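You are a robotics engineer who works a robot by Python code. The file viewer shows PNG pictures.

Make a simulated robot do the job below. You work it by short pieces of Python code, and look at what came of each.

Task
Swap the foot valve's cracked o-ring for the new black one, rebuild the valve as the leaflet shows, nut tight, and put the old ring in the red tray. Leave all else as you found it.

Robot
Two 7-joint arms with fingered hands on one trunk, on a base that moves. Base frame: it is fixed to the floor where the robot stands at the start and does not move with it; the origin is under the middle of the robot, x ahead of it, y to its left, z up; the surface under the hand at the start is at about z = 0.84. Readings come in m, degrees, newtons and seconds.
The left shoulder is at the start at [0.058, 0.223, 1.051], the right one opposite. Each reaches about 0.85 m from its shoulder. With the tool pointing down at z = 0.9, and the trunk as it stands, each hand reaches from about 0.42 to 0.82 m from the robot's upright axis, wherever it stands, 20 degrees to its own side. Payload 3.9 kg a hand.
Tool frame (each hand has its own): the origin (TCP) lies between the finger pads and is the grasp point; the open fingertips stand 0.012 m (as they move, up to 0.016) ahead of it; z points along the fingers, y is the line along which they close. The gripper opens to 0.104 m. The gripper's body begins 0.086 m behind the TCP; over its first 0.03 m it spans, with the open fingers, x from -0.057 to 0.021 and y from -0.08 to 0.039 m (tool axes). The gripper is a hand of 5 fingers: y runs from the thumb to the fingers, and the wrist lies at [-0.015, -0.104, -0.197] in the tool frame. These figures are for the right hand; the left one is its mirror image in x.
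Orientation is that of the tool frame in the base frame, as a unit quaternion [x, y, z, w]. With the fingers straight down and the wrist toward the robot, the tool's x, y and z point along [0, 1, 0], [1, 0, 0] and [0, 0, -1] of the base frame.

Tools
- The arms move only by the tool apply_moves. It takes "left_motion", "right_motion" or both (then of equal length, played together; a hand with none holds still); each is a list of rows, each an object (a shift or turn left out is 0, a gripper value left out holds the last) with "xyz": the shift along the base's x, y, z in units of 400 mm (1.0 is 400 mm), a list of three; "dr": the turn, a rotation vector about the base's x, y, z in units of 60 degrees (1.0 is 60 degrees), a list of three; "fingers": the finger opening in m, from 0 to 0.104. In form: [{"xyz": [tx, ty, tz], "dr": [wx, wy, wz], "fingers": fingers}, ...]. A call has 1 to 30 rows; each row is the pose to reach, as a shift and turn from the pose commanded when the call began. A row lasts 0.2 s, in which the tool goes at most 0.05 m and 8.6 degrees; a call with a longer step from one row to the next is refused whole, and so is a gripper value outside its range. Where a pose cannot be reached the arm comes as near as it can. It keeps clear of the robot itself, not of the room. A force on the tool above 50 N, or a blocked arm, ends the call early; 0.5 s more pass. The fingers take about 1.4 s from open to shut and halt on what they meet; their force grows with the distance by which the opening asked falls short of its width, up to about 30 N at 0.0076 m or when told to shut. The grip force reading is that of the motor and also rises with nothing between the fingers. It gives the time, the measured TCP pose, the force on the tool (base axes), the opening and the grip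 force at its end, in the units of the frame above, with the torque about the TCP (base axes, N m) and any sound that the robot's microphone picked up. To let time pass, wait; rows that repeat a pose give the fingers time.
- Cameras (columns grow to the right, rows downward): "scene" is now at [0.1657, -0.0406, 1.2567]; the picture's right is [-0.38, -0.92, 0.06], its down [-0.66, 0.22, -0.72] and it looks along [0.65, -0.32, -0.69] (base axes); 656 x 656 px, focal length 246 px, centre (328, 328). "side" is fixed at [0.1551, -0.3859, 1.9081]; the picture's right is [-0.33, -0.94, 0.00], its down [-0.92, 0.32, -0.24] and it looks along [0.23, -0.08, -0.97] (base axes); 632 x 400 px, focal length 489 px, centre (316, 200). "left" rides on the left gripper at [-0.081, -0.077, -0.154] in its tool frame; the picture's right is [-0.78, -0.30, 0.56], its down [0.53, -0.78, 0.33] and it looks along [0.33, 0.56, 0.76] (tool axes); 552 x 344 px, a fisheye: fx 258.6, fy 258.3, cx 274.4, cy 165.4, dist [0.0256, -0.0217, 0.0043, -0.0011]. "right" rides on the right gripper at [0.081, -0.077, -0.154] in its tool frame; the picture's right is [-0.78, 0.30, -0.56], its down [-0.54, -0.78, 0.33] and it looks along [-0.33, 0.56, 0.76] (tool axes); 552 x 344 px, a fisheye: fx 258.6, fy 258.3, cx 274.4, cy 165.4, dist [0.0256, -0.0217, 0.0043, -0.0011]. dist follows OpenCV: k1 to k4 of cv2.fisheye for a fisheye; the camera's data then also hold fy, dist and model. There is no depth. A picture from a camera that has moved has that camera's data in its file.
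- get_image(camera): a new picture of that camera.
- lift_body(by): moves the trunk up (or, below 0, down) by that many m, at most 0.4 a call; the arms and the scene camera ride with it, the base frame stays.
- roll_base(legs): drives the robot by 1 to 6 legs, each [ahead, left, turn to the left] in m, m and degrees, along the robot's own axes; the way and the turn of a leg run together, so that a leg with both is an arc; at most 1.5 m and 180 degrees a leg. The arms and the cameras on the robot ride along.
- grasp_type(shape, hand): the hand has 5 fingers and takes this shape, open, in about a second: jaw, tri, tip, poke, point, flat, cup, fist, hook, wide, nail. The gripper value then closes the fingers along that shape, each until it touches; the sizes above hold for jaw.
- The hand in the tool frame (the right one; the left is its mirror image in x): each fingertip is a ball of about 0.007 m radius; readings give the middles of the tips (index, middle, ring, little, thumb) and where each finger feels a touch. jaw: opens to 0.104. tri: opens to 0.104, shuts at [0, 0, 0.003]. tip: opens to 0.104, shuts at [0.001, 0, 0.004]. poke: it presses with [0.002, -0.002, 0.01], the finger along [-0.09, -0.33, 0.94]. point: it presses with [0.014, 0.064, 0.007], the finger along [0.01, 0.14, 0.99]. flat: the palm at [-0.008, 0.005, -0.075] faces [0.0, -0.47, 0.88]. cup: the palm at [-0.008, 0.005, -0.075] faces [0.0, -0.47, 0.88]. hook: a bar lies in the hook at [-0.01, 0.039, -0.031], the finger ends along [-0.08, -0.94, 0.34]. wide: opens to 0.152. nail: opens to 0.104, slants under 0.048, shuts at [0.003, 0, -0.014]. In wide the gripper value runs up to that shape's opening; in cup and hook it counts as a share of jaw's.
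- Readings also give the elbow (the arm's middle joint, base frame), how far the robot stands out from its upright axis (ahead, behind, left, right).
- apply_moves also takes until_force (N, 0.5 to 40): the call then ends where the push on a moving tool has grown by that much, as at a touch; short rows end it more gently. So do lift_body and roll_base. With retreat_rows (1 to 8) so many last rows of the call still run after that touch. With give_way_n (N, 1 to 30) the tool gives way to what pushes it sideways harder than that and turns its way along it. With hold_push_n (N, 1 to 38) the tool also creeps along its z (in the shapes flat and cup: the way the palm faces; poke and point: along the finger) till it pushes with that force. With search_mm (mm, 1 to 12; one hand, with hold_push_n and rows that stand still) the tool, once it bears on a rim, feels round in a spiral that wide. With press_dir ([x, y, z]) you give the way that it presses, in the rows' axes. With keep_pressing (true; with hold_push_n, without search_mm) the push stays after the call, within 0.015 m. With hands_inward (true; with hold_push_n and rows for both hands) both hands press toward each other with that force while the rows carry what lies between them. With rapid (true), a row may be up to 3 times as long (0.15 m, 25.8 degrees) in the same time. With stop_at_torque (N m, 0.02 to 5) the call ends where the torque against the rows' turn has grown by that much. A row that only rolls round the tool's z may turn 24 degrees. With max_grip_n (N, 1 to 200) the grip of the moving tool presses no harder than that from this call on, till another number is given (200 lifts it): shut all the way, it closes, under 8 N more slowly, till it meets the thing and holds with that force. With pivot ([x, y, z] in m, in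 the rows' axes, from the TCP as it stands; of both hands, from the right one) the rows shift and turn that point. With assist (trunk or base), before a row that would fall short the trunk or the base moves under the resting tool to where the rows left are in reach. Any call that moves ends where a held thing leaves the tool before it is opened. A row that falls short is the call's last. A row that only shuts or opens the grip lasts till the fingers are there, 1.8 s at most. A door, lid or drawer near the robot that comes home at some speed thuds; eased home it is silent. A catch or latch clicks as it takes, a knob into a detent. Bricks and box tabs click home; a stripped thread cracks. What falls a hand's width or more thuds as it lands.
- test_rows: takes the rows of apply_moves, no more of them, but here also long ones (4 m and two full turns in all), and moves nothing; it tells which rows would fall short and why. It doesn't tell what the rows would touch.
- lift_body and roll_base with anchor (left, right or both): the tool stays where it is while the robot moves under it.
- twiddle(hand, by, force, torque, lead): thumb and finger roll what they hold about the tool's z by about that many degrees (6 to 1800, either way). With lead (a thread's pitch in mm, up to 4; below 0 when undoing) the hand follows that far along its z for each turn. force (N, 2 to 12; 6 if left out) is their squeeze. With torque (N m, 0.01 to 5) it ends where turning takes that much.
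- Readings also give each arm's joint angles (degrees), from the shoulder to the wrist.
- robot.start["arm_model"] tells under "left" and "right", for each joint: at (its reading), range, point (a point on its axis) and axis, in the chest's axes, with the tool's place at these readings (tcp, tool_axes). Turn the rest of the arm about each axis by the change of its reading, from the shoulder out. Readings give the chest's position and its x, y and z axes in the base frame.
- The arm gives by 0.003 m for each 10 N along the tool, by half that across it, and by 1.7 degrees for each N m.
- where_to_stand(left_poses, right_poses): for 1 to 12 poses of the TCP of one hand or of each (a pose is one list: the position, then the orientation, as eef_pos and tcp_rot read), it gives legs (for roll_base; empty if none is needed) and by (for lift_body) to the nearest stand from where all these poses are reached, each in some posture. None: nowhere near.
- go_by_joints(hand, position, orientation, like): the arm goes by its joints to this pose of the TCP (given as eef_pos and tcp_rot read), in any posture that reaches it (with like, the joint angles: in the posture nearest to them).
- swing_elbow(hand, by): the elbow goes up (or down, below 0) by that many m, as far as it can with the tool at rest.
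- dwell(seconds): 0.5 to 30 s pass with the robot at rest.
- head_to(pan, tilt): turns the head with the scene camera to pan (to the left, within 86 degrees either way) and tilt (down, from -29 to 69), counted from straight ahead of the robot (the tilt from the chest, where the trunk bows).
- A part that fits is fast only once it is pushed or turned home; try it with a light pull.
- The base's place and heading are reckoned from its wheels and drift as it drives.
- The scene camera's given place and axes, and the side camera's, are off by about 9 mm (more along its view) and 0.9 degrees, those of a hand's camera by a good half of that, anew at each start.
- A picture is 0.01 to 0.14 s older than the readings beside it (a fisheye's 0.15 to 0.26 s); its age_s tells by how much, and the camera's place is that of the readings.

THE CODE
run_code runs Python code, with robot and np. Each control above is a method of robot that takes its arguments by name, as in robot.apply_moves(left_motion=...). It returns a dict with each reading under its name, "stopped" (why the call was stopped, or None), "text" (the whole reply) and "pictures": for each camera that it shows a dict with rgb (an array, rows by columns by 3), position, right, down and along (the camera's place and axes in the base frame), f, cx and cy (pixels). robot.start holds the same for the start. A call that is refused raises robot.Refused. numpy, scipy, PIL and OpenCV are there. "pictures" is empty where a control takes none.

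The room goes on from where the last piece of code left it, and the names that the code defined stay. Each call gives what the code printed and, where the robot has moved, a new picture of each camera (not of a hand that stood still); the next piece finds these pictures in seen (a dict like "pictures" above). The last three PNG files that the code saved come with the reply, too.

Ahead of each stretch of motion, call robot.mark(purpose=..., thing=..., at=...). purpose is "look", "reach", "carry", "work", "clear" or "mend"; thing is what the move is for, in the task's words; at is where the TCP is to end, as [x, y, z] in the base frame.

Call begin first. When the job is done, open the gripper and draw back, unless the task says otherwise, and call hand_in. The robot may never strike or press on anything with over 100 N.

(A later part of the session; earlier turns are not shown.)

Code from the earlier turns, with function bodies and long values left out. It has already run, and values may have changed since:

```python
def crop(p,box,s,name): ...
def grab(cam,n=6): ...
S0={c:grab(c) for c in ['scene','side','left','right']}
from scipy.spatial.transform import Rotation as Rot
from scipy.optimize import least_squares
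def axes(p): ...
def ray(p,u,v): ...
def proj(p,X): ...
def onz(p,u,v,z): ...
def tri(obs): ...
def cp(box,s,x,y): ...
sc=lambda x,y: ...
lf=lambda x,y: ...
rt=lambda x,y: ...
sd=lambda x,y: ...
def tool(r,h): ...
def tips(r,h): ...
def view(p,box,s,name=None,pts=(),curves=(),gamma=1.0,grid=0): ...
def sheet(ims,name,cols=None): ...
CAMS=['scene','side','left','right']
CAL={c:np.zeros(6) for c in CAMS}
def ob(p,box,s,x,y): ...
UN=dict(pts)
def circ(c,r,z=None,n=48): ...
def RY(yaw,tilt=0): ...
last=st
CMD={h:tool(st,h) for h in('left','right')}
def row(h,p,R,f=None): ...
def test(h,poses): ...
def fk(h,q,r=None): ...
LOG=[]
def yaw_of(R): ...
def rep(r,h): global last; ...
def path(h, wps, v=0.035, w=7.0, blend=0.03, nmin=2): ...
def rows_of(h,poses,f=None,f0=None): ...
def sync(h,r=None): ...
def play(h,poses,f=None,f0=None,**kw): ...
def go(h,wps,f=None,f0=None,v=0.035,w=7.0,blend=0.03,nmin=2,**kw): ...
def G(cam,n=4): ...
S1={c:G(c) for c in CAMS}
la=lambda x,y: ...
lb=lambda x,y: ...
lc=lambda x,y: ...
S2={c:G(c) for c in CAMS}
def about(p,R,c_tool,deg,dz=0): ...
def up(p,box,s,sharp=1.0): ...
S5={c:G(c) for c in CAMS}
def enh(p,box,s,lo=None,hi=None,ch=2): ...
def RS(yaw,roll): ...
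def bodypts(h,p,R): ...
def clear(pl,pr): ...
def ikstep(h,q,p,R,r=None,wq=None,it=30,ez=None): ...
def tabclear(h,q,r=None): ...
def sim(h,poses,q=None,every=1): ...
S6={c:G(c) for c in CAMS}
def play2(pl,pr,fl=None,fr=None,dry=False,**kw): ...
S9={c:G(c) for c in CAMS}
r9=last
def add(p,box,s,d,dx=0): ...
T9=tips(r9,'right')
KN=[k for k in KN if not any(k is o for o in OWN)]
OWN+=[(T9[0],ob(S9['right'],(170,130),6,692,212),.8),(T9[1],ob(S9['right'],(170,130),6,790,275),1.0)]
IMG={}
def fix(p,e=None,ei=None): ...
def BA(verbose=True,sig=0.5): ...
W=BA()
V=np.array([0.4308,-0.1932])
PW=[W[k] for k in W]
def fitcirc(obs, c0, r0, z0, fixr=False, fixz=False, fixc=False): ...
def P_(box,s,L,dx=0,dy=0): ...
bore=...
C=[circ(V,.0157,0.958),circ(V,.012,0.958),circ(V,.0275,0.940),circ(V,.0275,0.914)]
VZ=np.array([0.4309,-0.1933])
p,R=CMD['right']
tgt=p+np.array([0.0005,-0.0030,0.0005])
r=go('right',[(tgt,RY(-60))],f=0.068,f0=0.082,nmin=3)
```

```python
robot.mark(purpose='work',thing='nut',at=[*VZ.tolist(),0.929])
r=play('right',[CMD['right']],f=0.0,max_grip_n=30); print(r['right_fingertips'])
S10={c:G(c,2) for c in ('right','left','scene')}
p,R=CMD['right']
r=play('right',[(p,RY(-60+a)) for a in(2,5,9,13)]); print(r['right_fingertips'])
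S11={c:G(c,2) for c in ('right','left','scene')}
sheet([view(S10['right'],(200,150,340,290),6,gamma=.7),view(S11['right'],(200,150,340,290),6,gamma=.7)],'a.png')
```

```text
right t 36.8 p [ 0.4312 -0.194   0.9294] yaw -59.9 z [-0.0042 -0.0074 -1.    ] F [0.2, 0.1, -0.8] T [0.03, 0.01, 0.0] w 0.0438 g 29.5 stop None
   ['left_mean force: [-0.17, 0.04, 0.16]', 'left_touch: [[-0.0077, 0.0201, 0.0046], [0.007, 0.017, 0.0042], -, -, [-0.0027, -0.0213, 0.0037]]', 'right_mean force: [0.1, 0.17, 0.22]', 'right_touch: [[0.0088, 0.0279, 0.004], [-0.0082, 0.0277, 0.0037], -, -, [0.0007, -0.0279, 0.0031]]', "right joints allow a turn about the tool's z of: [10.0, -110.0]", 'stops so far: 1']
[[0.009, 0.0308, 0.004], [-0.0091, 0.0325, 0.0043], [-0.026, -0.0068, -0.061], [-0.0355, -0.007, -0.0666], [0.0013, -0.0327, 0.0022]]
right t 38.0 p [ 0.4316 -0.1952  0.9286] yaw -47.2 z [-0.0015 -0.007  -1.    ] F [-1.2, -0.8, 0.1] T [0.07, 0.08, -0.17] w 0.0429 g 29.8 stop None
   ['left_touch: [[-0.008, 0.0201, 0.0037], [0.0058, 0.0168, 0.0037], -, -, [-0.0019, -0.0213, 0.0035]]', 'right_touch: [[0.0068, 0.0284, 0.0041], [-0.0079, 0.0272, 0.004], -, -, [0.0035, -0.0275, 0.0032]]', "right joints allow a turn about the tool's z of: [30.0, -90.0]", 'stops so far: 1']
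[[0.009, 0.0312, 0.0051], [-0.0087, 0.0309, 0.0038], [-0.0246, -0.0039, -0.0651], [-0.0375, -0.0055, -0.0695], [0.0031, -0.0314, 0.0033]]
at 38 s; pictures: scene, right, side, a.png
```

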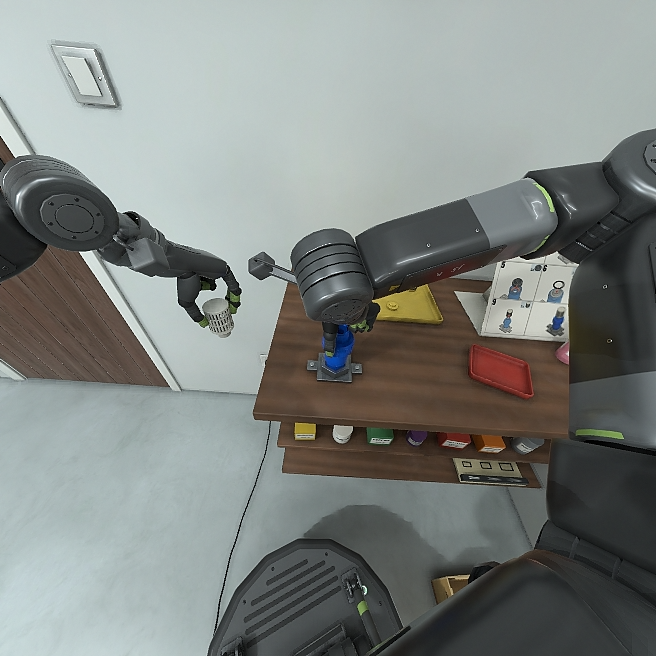

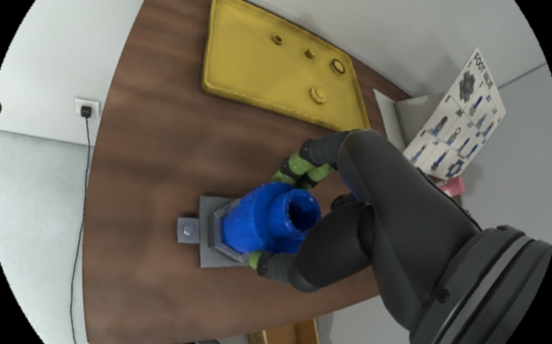

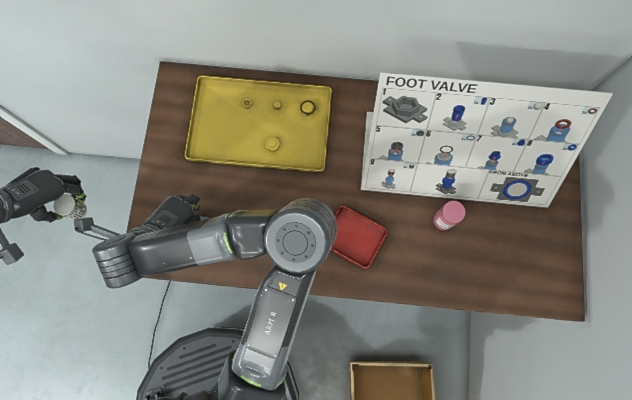

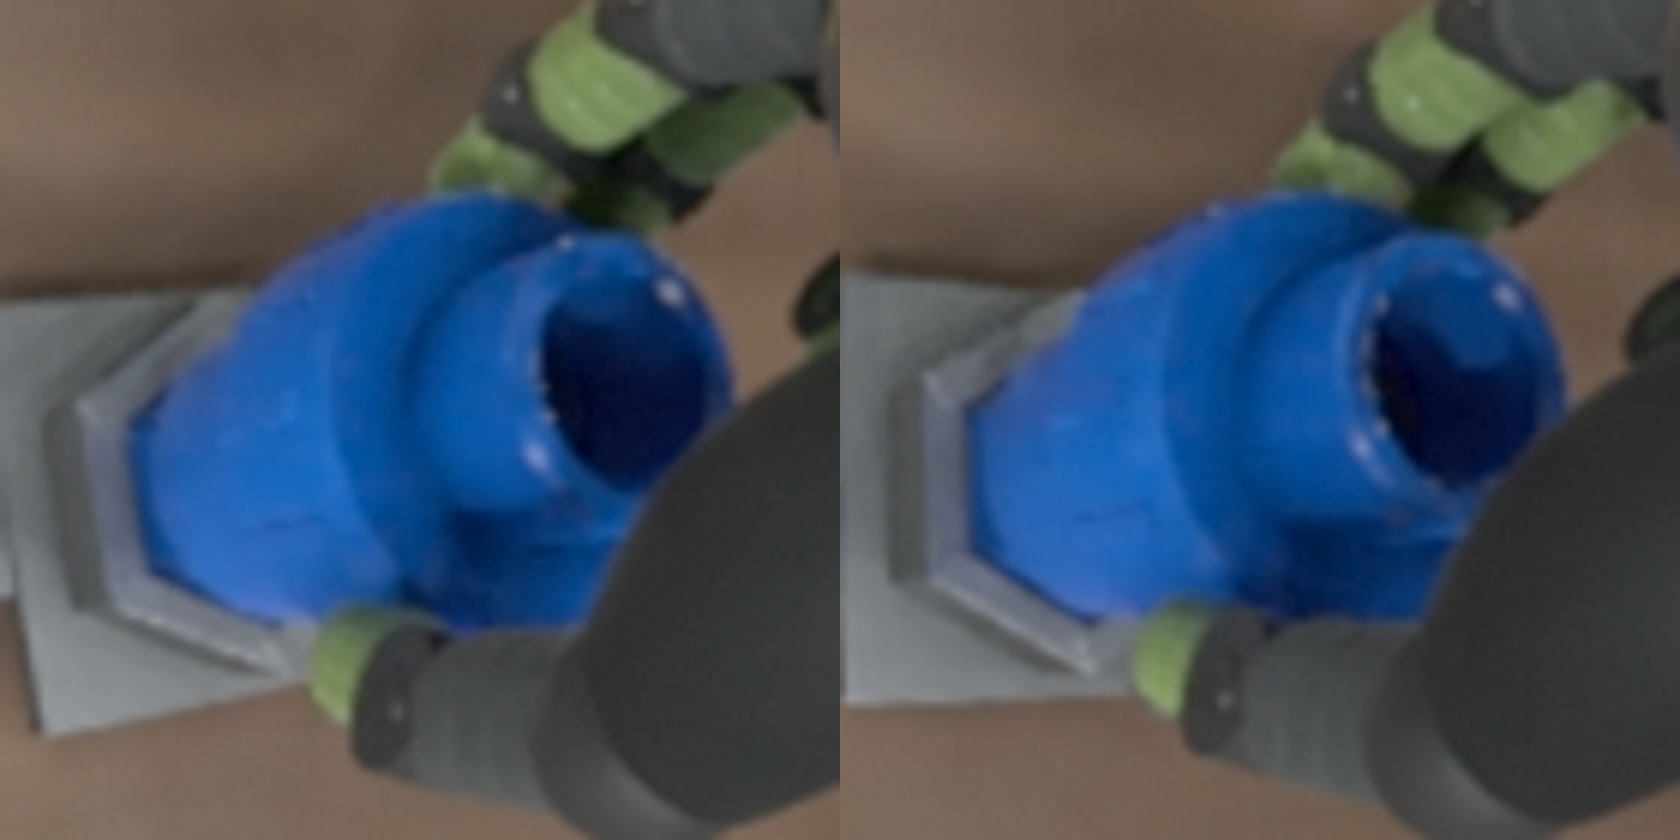

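```python
def stroke(y0,y1,p0,p1,step=8.3,ease=True):
    n=int(np.ceil(abs(y1-y0)/step))+ (1 if ease else 0)
    w=np.ones(n)
    if ease: w[0]=w[-1]=0.5
    e=np.cumsum(w)/w.sum()
    return [(np.array(p0)+(np.array(p1)-p0)*min(1,u*1.0),RY(y0+(y1-y0)*u)) for u in e]
p,R=CMD['right']
pm=np.array([0.4316,-0.1942,p[2]+.0003])
ps=stroke(-47,42,p,pm)
ps=[(p+(pm-p)*min(1,(i+1)/4)+[0,0,.0008*(i+1)/len(ps)],R_) for i,(_,R_) in enumerate(ps)]
r=play('right',ps); print(r['right_joint angles'],r['right_elbow'])
S12={c:G(c,2) for c in ('right','left','scene')}
sheet([view(fix(S12['right']),(200,150,340,290),6,gamma=.7,curves=C),view(fix(S12['left']),(345,0,455,115),7,curves=C,gamma=.75)],'a.png')
```

```text
right t 41.4 p [ 0.4308 -0.1933  0.9297] yaw 41.6 z [ 0.001  -0.0026 -1.    ] F [0.3, -1.0, -0.5] T [-0.03, -0.02, 0.0] w 0.0417 g 29.8 stop None
   ['left_touch: [[-0.0083, 0.0196, 0.0042], [0.0062, 0.0169, 0.0035], -, -, [-0.0021, -0.021, 0.0032]]', 'right_touch: [[0.0071, 0.0274, 0.0043], [-0.0083, 0.0263, 0.0045], -, -, [-0.0015, -0.0281, 0.0034]]', "right joints allow a turn about the tool's z of: [110.0, 0.0]", 'stops so far: 1']
[-49.1, 112.8, 70.0, 127.3, -87.1, 55.1, -160.0] [0.1828, -0.5152, 1.1245]
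at 41 s; pictures: scene, right, side, a.png
```

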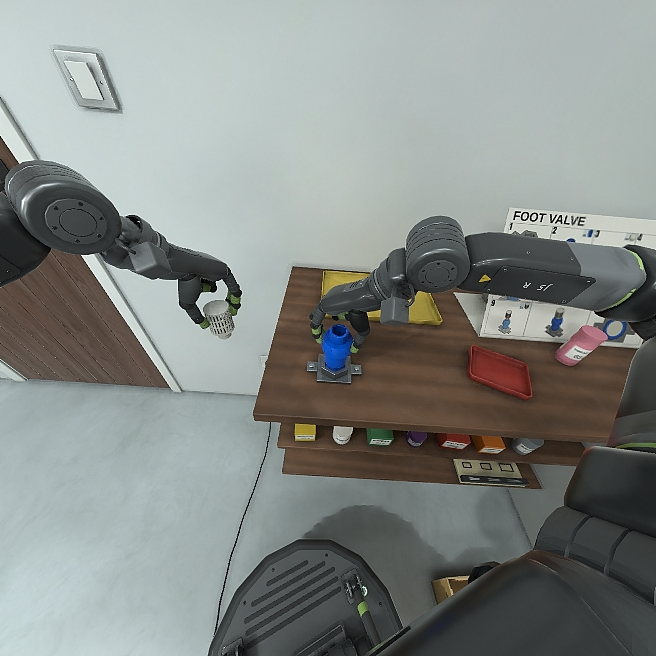

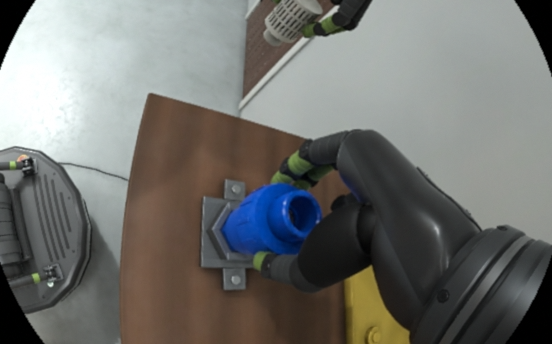

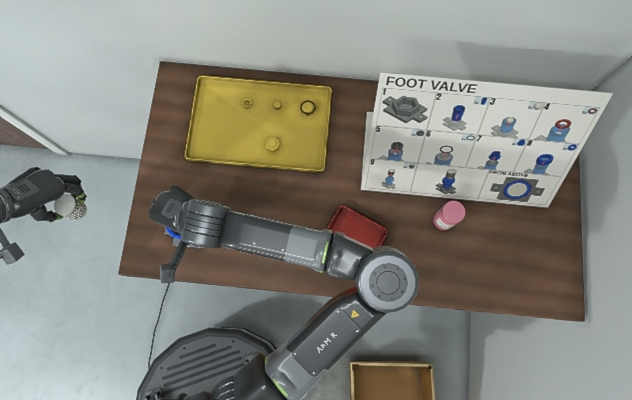

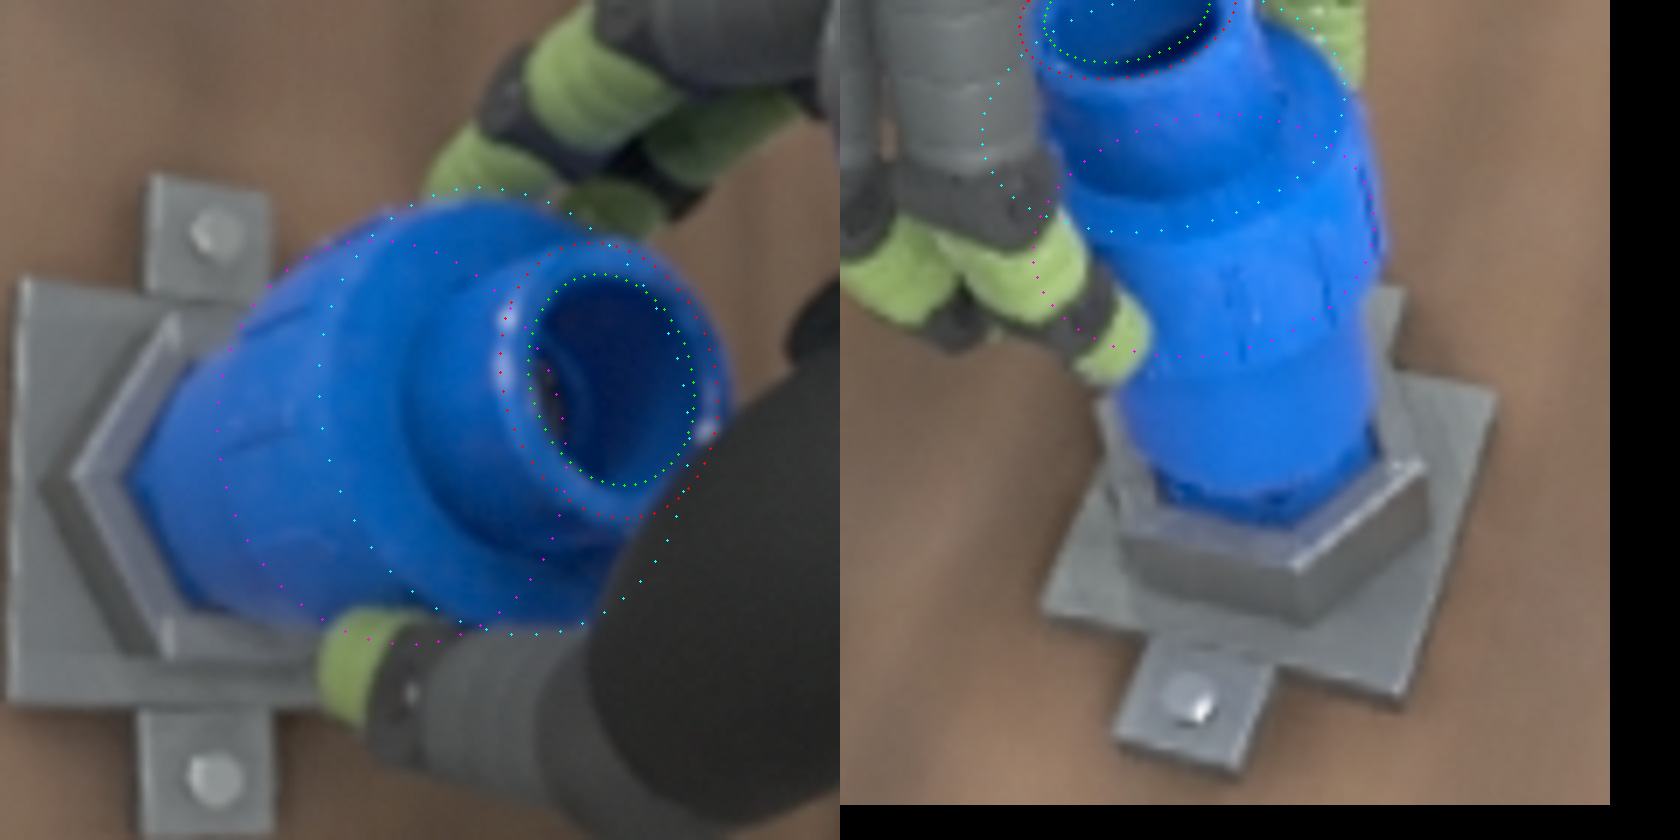

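```python
TURN=102
def back(p0,p1,y0,y1,fo=0.07):
    n=int(np.ceil(abs(y1-y0)/8.4))
    return [(p0+(p1-p0)*(i+1)/n,RY(y0+(y1-y0)*(i+1)/n)) for i in range(n)]
def playf(h,items,**kw):
    r=robot.apply_moves(**{h+'_motion':[row(h,p,R,f) for p,R,f in items]},**kw); rep2(r,h)
    if r['stopped'] or any(k in kw for k in('hold_push_n','give_way_n')): sync(h)
    else: CMD[h]=(np.array(items[-1][0]),items[-1][1])
    return r
def rep2(r,h):
    global last
    last=r; LOG.append({k:v for k,v in r.items() if k!='pictures'})
    p,R=tool(r,h)
    print('t',r['time'],'p',p,'yaw %.1f'%yaw_of(R),'F',r[h+'_ft_force'],'mean',r.get(h+'_mean force'),'T',r[h+'_wrist_torque'],'w',r[h+'_grip_width'],'g',r[h+'_grip_force'],'q',r[h+'_joint angles'],'stop',r['stopped'])
    print('   touch',r.get(h+'_touch'),[l for l in r['text'].split('\n') if any(s in l for s in('heard','leant','short','since','sank','push','left the','slid','turned'))])
def rolls(p,y0,y1,mx=20):
    n=int(np.ceil(abs(y1-y0)/mx))+1; w=np.ones(n); w[0]=w[-1]=.5; e=np.cumsum(w)/w.sum()
    return [(np.array(p),RY(y0+(y1-y0)*u)) for u in e]
YA,YB=-58,42
PA=np.array([0.4320,-0.1950,0.9285]); PB=np.array([0.4316,-0.1942,0.9285])
def unscrew(z,rise=0.003):
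    global TURN
    p,R=CMD['right']; pa=PA.copy(); pa[2]=z; pb=PB.copy(); pb[2]=z+rise
    it=[(pa,R,None),(pa,R,0.07)]+[(q,R_,0.07) for q,R_ in rolls(pa,yaw_of(R),YA)]+[(pa,RY(YA),0.0)]
    it+=[(q,R_,0.0) for q,R_ in stroke(YA,YB,pa,pb)]+[(pb,RY(YB),0.0)]*2
    r=playf('right',it,max_grip_n=14); TURN+=YB-YA; print('turned',TURN); return r
r=unscrew(0.929)
S13={c:G(c,2) for c in ('right','left','scene')}
sheet([view(fix(S13['right']),(200,150,340,290),6,gamma=.7,curves=C),view(fix(S13['left']),(345,0,455,115),7,curves=C,gamma=.75)],'a.png')
```

```text
t 48.3 p [ 0.4305 -0.1926  0.9321] yaw 42.2 F [0.1, -1.7, -1.8] mean [0.21, -1.26, -1.97] T [-0.04, 0.03, -0.05] w 0.0489 g 14.0 q [-46.3, 112.8, 68.6, 127.5, -85.7, 55.1, -160.6] stop None
   touch [[0.0071, 0.0262, 0.0042], [-0.0083, 0.0276, 0.0037], None, None, [0.0001, -0.0279, 0.0032]] []
turned 202
at 48 s; pictures: scene, right, side, a.png
```

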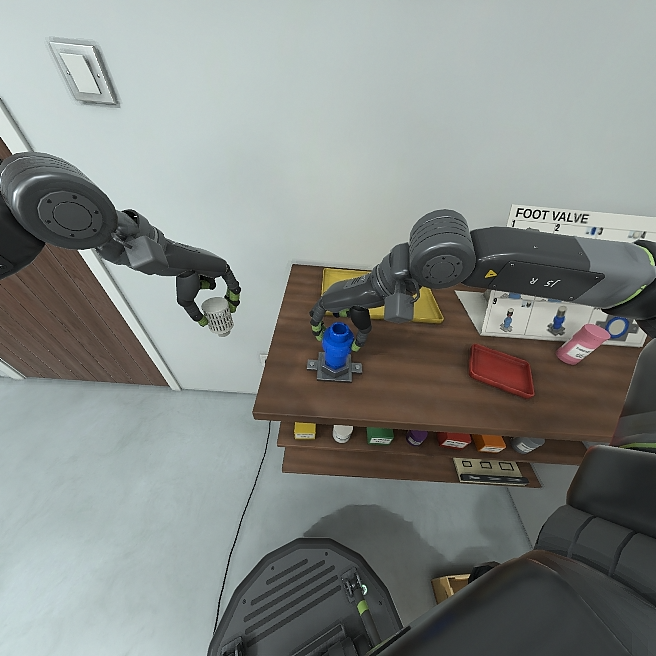

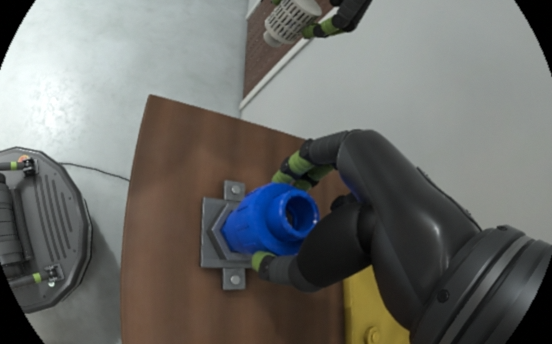

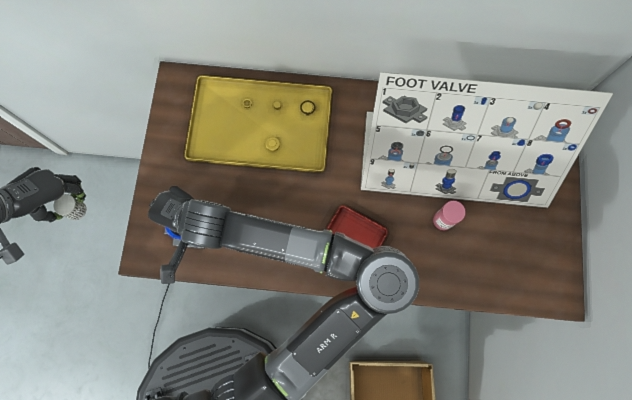

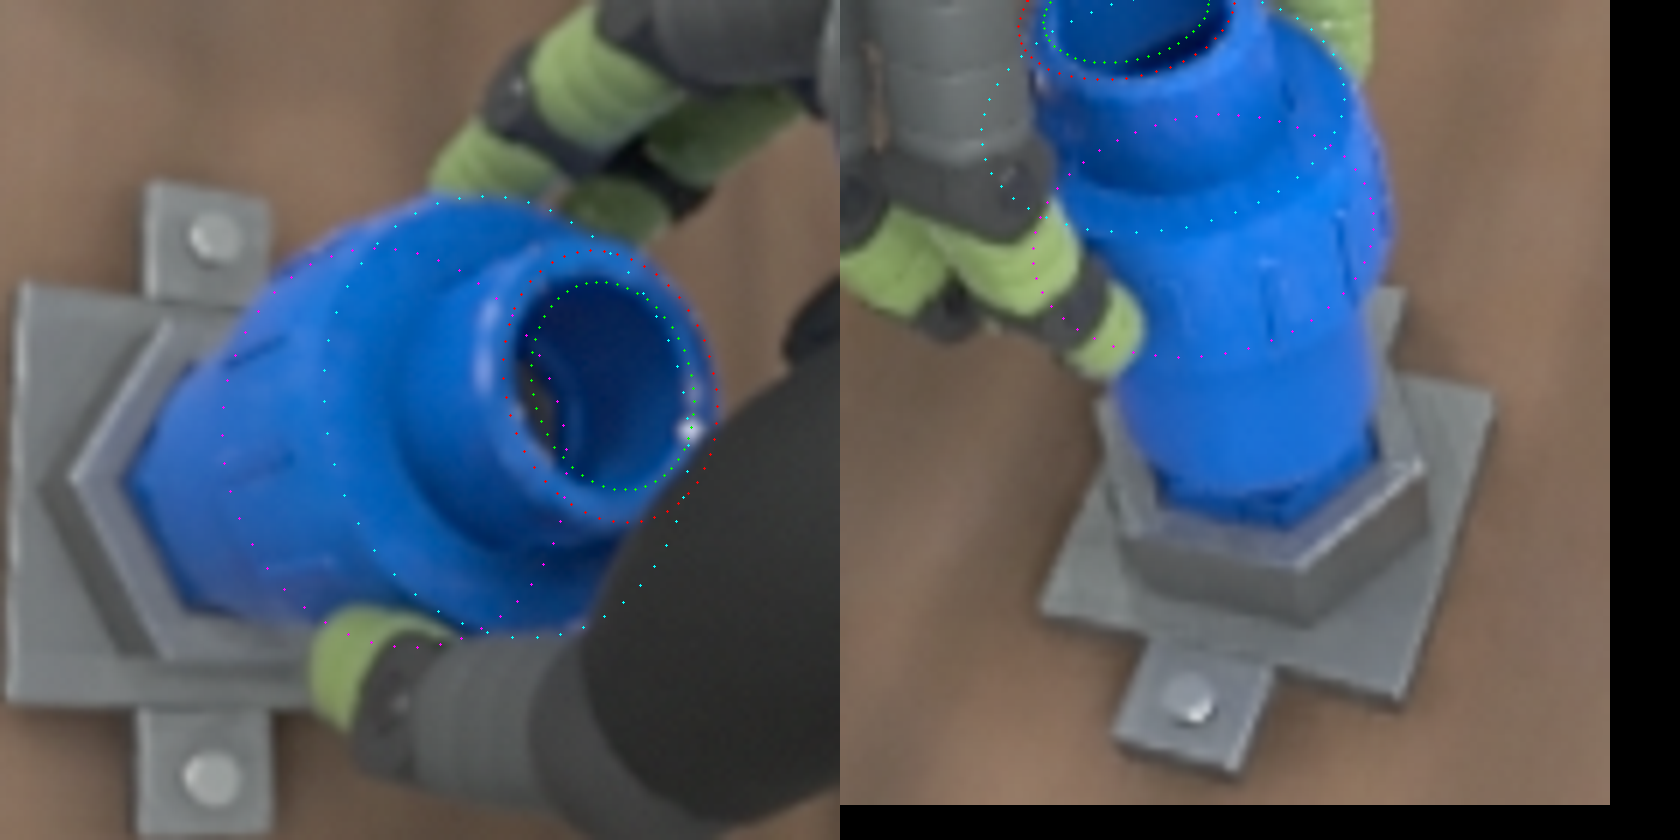

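```python
PB=np.array([0.4317,-0.1952,0.9285]); PA=np.array([0.4322,-0.1952,0.9285])
HIST=[]
for k in range(3):
    z=0.929+0.002*(TURN-102)/360
    r=unscrew(z)
    HIST.append((TURN,r,{c:G(c,2) for c in ('right','left','scene')}))
    if r['stopped'] or r['right_mean force'][2]>-1.1: break
S=HIST[-1][2]
sheet([view(fix(S['right']),(200,150,340,290),6,gamma=.7,curves=C),view(fix(S['left']),(345,0,455,115),7,curves=C,gamma=.75)],'a.png')
```

```text
t 55.6 p [ 0.43   -0.1932  0.9324] yaw 42.0 F [-2.3, -1.9, -2.6] mean [-1.31, -1.46, -1.76] T [-0.12, 0.11, -0.07] w 0.0492 g 14.3 q [-47.8, 112.8, 69.2, 127.1, -86.2, 55.0, -160.8] stop None
   touch [[0.0071, 0.0283, 0.0042], [-0.0082, 0.0282, 0.0036], None, None, [-0.0013, -0.0282, 0.0033]] []
turned 302
t 63.0 p [ 0.4294 -0.1947  0.9337] yaw 42.1 F [-1.1, -0.9, -1.5] mean [-0.54, -1.38, -1.3] T [-0.06, 0.09, -0.02] w 0.0496 g 14.0 q [-49.2, 112.7, 70.6, 126.9, -86.2, 55.6, -161.0] stop None
   touch [[0.0083, 0.0269, 0.0035], [-0.0079, 0.0268, 0.0038], None, None, [-0.0002, -0.0283, 0.0027]] []
turned 402
t 70.0 p [ 0.4294 -0.1949  0.9339] yaw 41.9 F [-1.1, -0.7, -2.3] mean [-1.02, -1.37, -2.7] T [-0.14, 0.09, -0.02] w 0.0486 g 14.2 q [-45.4, 113.0, 67.8, 127.1, -85.1, 55.0, -160.8] stop None
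   touch [[0.0084, 0.0273, 0.0041], [-0.0074, 0.0285, 0.0038], None, None, [-0.001, -0.0275, 0.0028]] []
turned 502
at 70 s; pictures: scene, side, a.png
```

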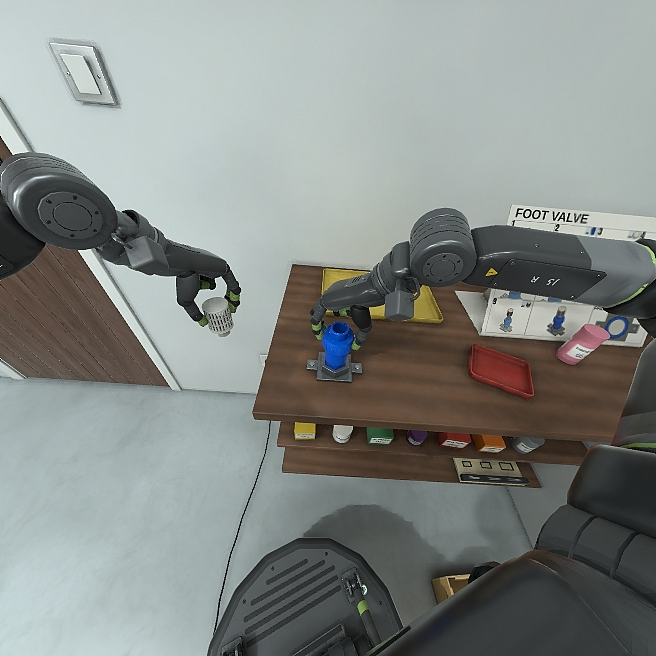

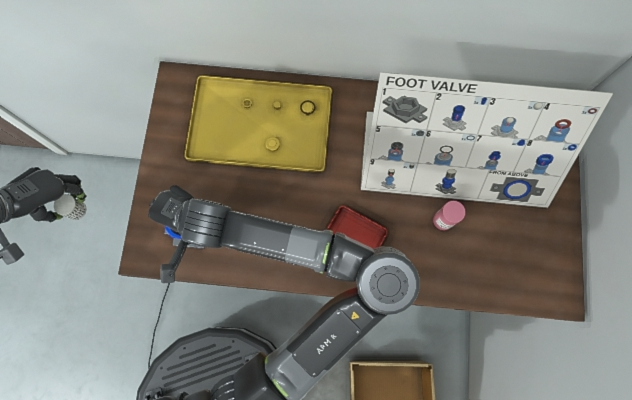

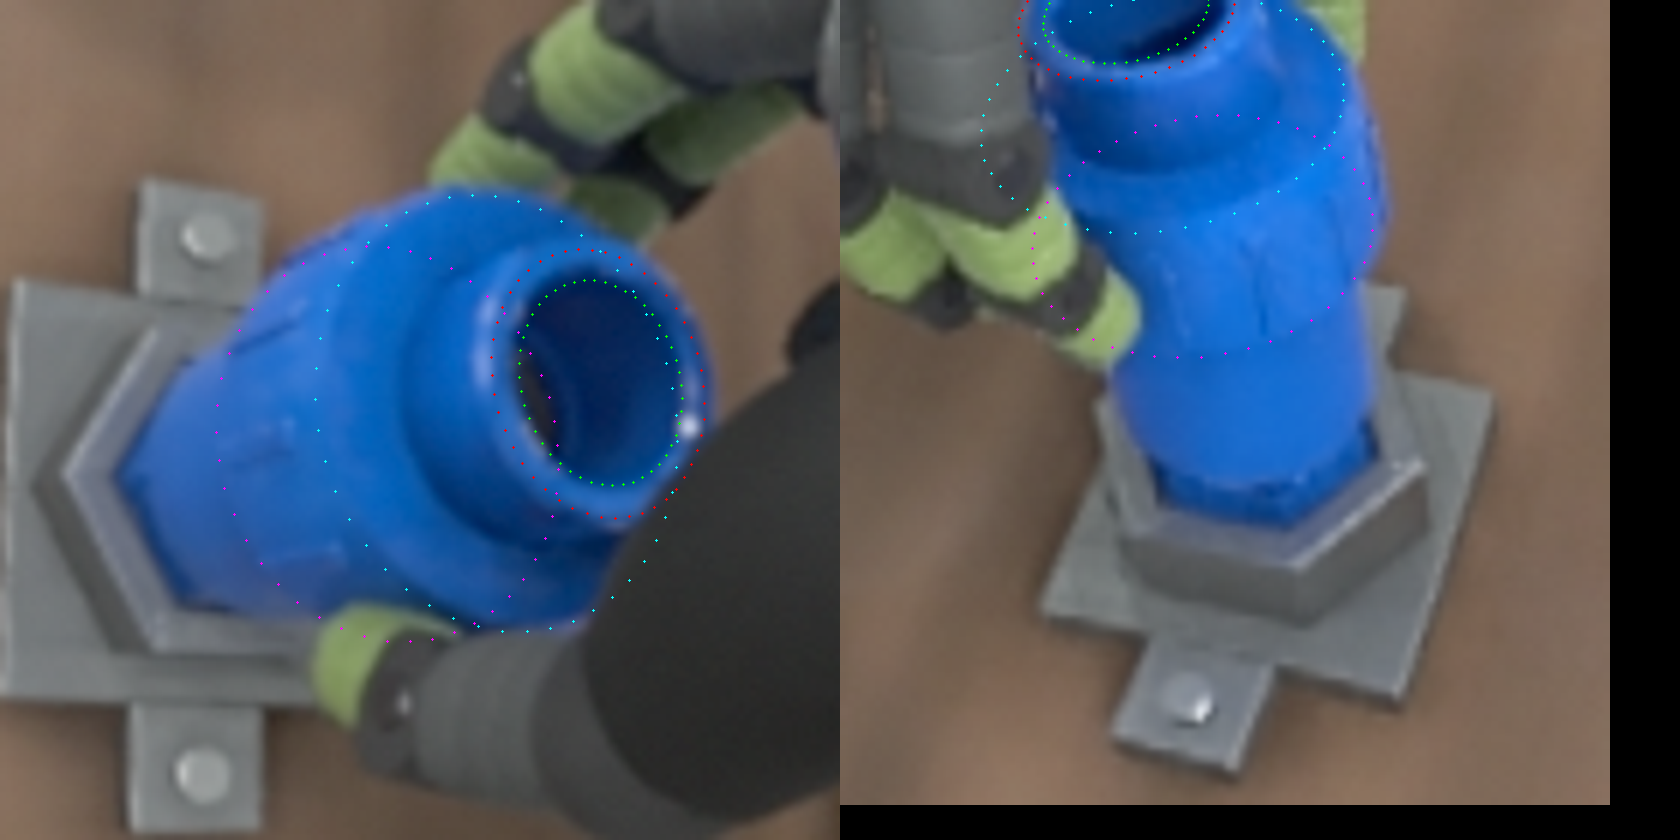

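```python
for k in range(2):
    z=0.929+0.003*(TURN-102)/360
    r=unscrew(z,0.0035)
    HIST.append((TURN,r,{c:G(c,2) for c in ('right','left','scene')}))
    if r['stopped'] or r['right_mean force'][2]>-1.1: break
sheet([view(fix(h[2]['left']),(360,0,440,100),7,curves=C,gamma=.75) for h in HIST[-3:]],'a.png')
```

```text
t 77.3 p [ 0.4302 -0.1932  0.9366] yaw 42.2 F [-0.8, -1.6, -1.2] mean [-0.81, -1.48, -2.08] T [-0.08, 0.12, -0.04] w 0.0482 g 14.5 q [-47.6, 112.8, 70.0, 126.8, -85.1, 55.7, -161.2] stop None
   touch [[0.0078, 0.0271, 0.0045], [-0.0078, 0.0269, 0.0042], None, None, [-0.0002, -0.0286, 0.0029]] []
turned 602
t 84.6 p [ 0.4306 -0.1933  0.9367] yaw 42.2 F [-1.3, -1.8, -2.9] mean [-1.21, -1.67, -2.06] T [-0.14, 0.16, -0.04] w 0.0496 g 13.9 q [-46.1, 112.9, 69.5, 126.8, -84.3, 55.9, -161.3] stop None
   touch [[0.0067, 0.0283, 0.0039], [-0.0071, 0.028, 0.0045], None, None, [0.0005, -0.0273, 0.0034]] []
turned 702
at 85 s; pictures: scene, right, side, a.png
```

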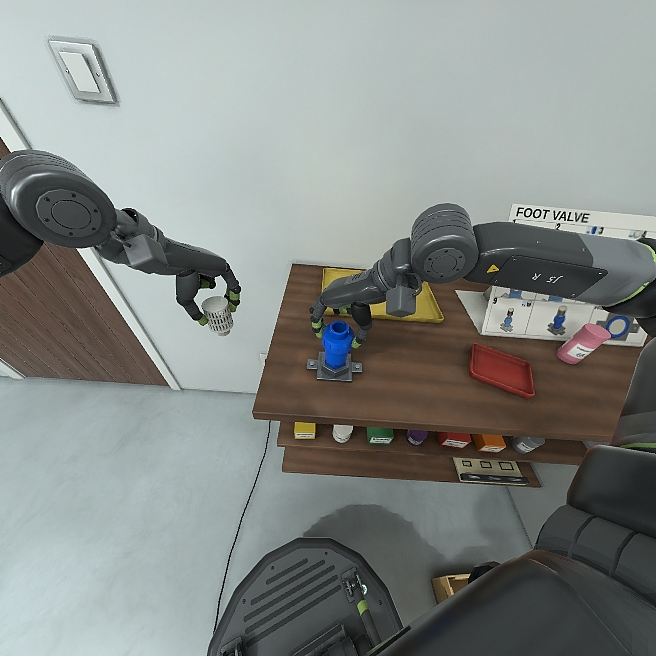

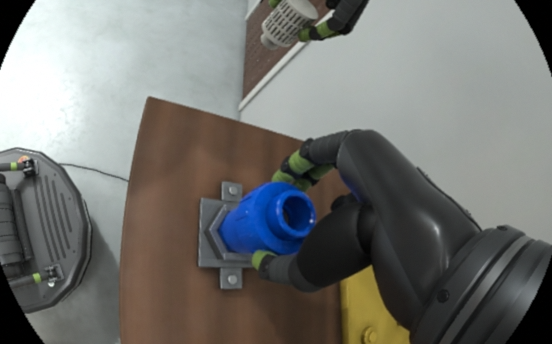

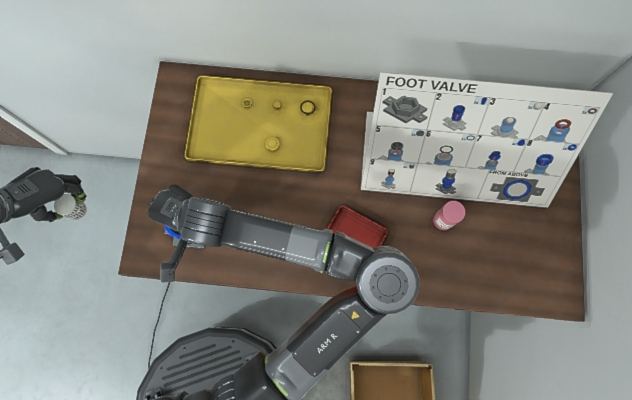

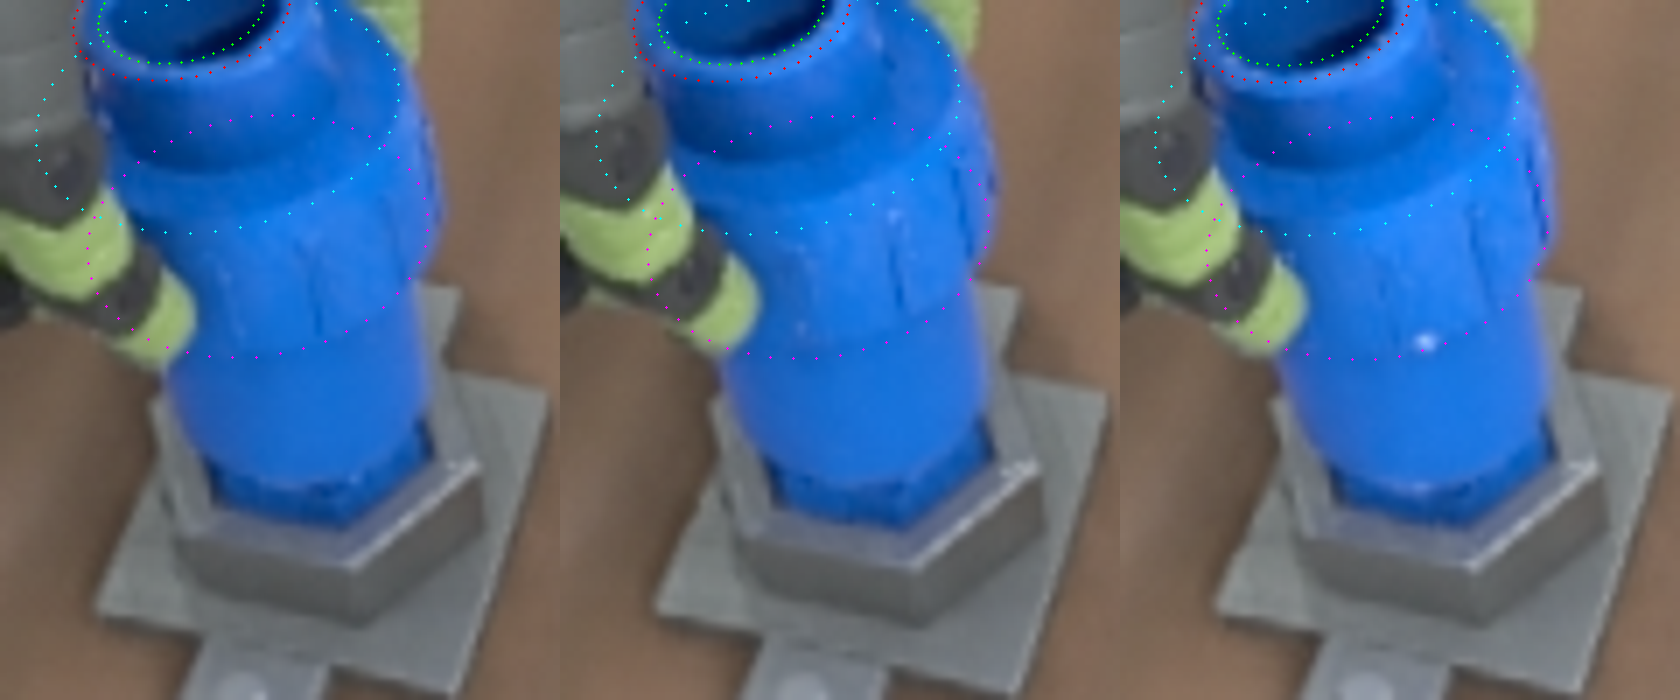

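```python
PB=np.array([0.4312,-0.1956,0.9285])
for k in range(2):
    z=0.929+0.0025*(TURN-102)/360
    r=unscrew(z,0.004)
    HIST.append((TURN,r,{c:G(c,2) for c in ('right','left','scene')}))
    if r['stopped'] or r['right_mean force'][2]>-1.1: break
sheet([view(fix(h[2]['left']),(360,0,440,100),7,curves=C,gamma=.75) for h in HIST[-3:]],'a.png')
```

```text
t 91.7 p [ 0.4292 -0.1932  0.9377] yaw 42.1 F [-0.5, -1.2, -2.7] mean [-0.64, -1.49, -3.34] T [-0.12, 0.1, -0.03] w 0.0492 g 14.0 q [-46.9, 112.8, 69.3, 127.1, -85.3, 55.6, -161.0] stop None
   touch [[0.0066, 0.0286, 0.0044], [-0.0078, 0.0282, 0.0035], None, None, [-0.0007, -0.0271, 0.0027]] []
turned 802
t 99.0 p [ 0.4296 -0.1934  0.9378] yaw 42.2 F [0.5, -0.6, -2.2] mean [0.34, -1.17, -1.96] T [-0.03, 0.03, 0.0] w 0.0493 g 14.2 q [-45.4, 112.8, 68.3, 127.0, -84.5, 55.4, -161.4] stop None
   touch [[0.0073, 0.0271, 0.0036], [-0.0079, 0.0271, 0.0037], None, None, [0.0001, -0.0282, 0.004]] []
turned 902
at 99 s; pictures: scene, side, a.png
```

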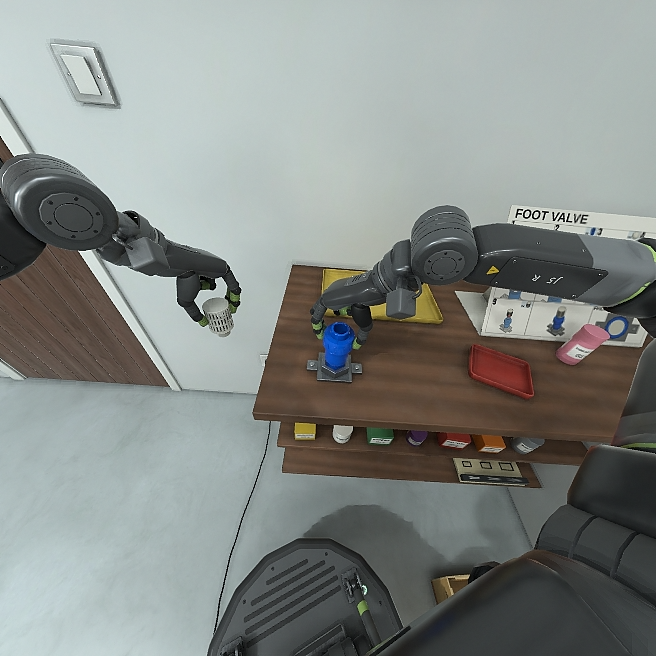

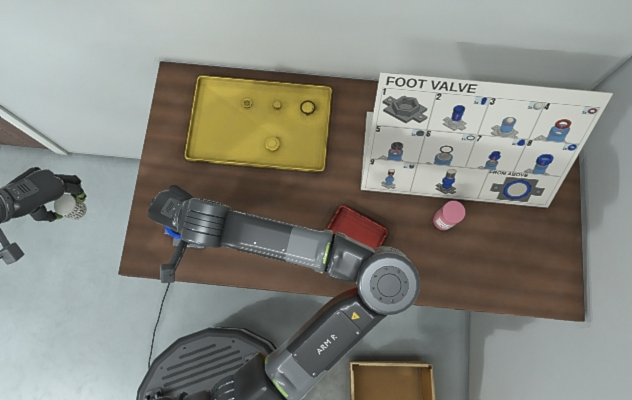

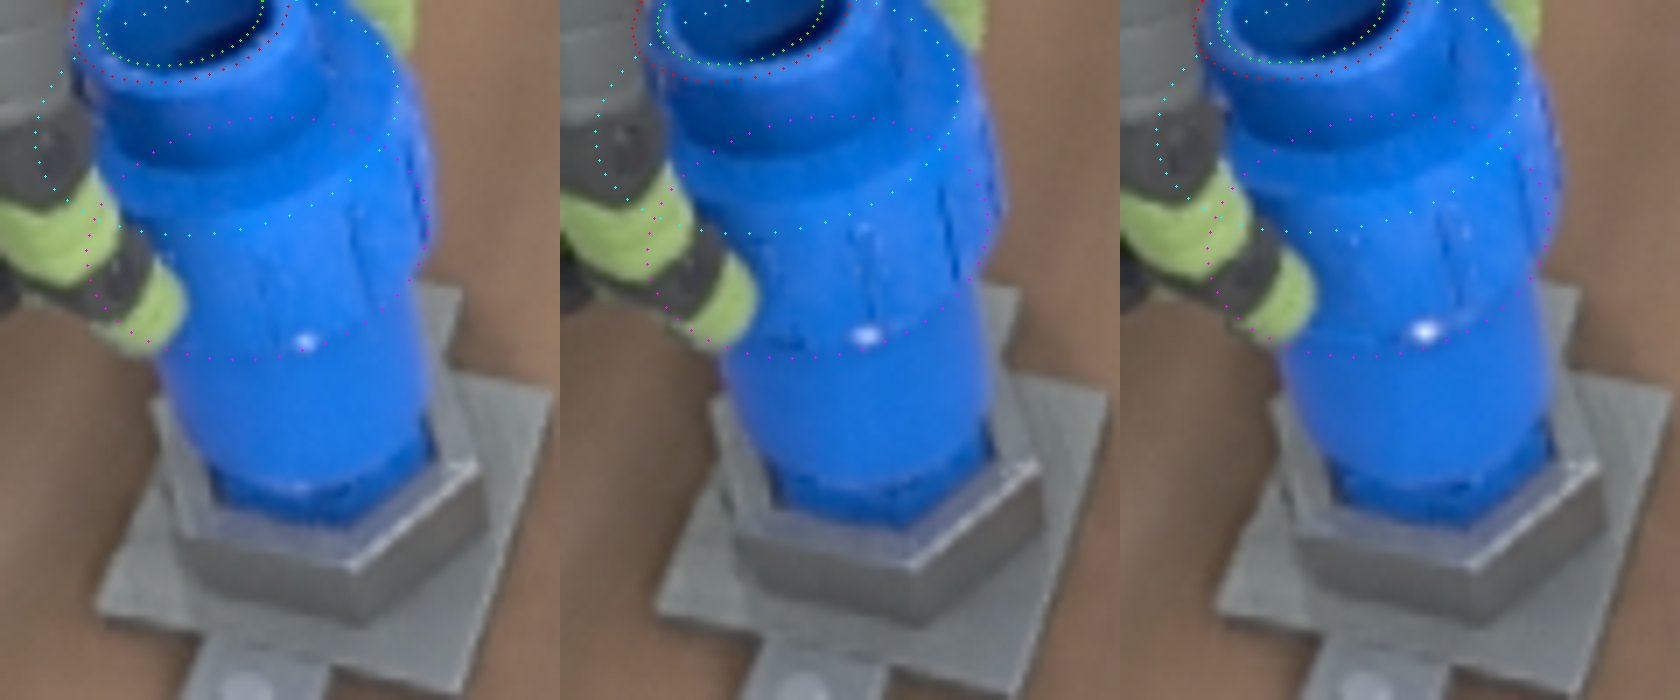

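```python
for k in range(2):
    z=0.929+0.0025*(TURN-102)/360
    r=unscrew(z,0.004)
    HIST.append((TURN,r,{c:G(c,2) for c in ('right','left','scene')}))
    if r['stopped'] or r['right_mean force'][2]>-1.1: break
sheet([view(fix(h[2]['left']),(360,0,440,100),7,curves=C,gamma=.75) for h in HIST[-3:]],'a.png')
```

```text
t 106.1 p [ 0.4296 -0.1926  0.9396] yaw 41.9 F [-0.4, -0.9, -3.3] mean [-0.61, -1.04, -3.32] T [-0.09, 0.05, -0.03] w 0.0478 g 13.7 q [-46.4, 112.7, 69.9, 127.0, -84.7, 56.0, -161.0] stop None
   touch [[0.0075, 0.0271, 0.004], [-0.0065, 0.0269, 0.0046], None, None, [-0.0007, -0.0278, 0.0037]] []
turned 1002
t 113.0 p [ 0.4292 -0.1934  0.9404] yaw 42.2 F [-0.1, 0.0, -0.3] mean [0.1, -0.57, -0.17] T [0.01, -0.04, -0.04] w 0.0467 g 13.7 q [-45.9, 112.7, 69.7, 126.7, -83.9, 56.3, -161.7] stop None
   touch [[0.0073, 0.0275, 0.0032], [-0.0087, 0.0289, 0.0043], None, None, [-0.0004, -0.0263, 0.0036]] []
turned 1102
at 113 s; pictures: scene, side, a.png
```

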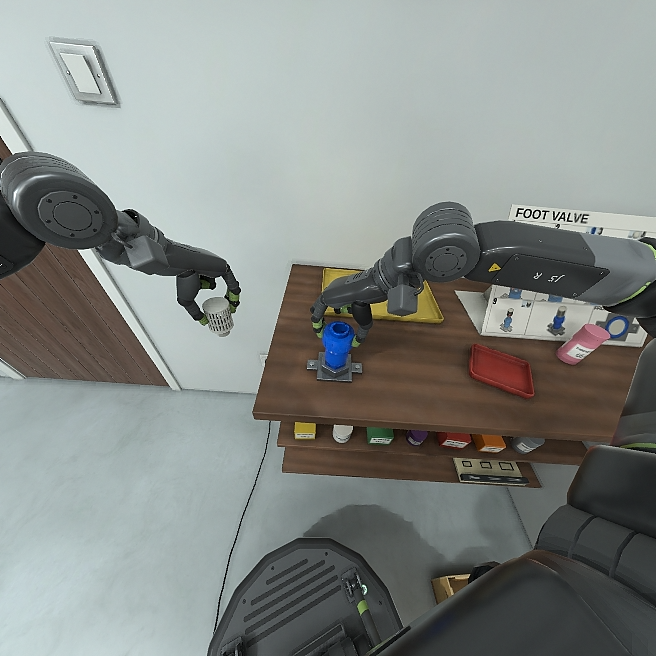

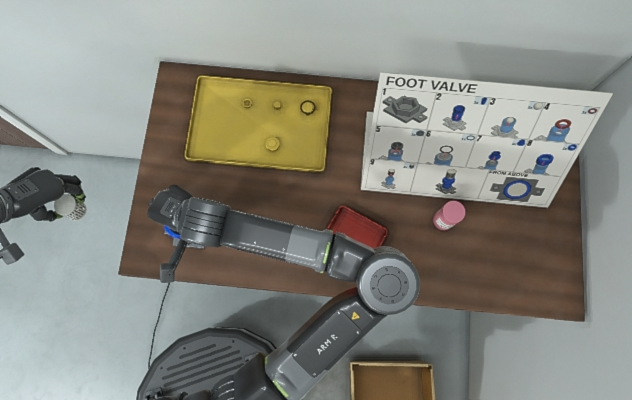

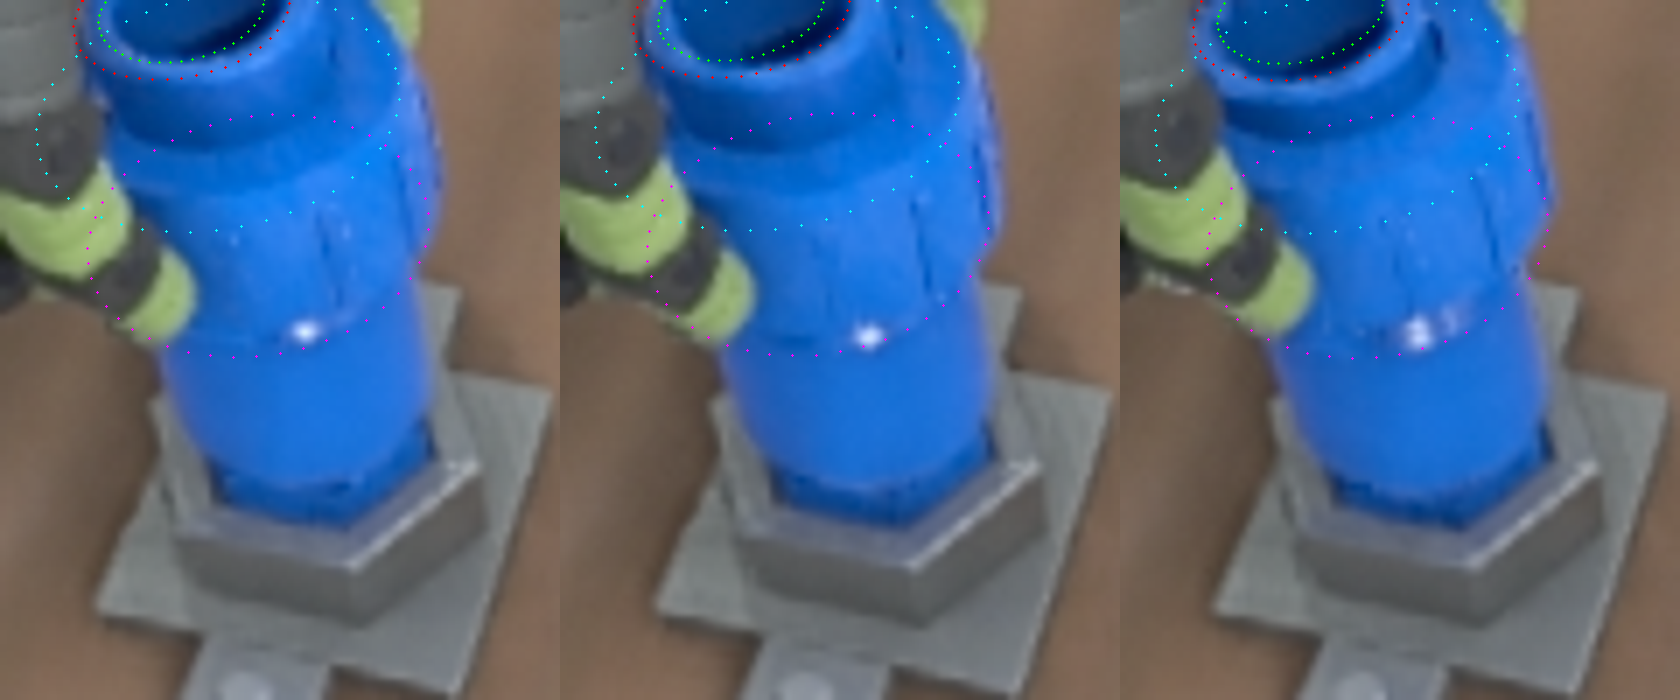

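```python
NUT_OFF=CMD['right']; rN=last
p,R=CMD['right']
robot.mark(purpose='carry',thing='nut',at=[0.644,-0.306,0.858])
ps=[(p+[0.0004*min(1,z/.01),0,z],R) for z in(.001,.004,.008,.013,.019,.026,.034,.042,.048,.05)]
r=playf('right',[(a,b,None) for a,b in ps],until_force=4)
S14={c:G(c,3) for c in CAMS}; r14=last
sheet([view(fix(S14['right']),(190,150,340,290),6,gamma=.7,curves=C[:2]),view(fix(S14['left']),(345,0,455,115),7,curves=C[:2],gamma=.75)],'a.png')
view(fix(S14['scene']),(305,295,375,385),10,'b.png',curves=C[:2],gamma=.75)
```

```text
t 116.0 p [ 0.4297 -0.1943  0.9897] yaw 42.2 F [-0.5, 0.4, 0.1] mean None T [0.01, -0.02, 0.01] w 0.0467 g 14.2 q [-40.2, 114.5, 72.4, 123.0, -76.1, 61.6, -163.8] stop None
   touch [[0.0078, 0.028, 0.0037], [-0.0088, 0.0277, 0.0042], None, None, [0.0005, -0.027, 0.0025]] []
at 116 s; pictures: scene, right, side, a.png, b.png
```

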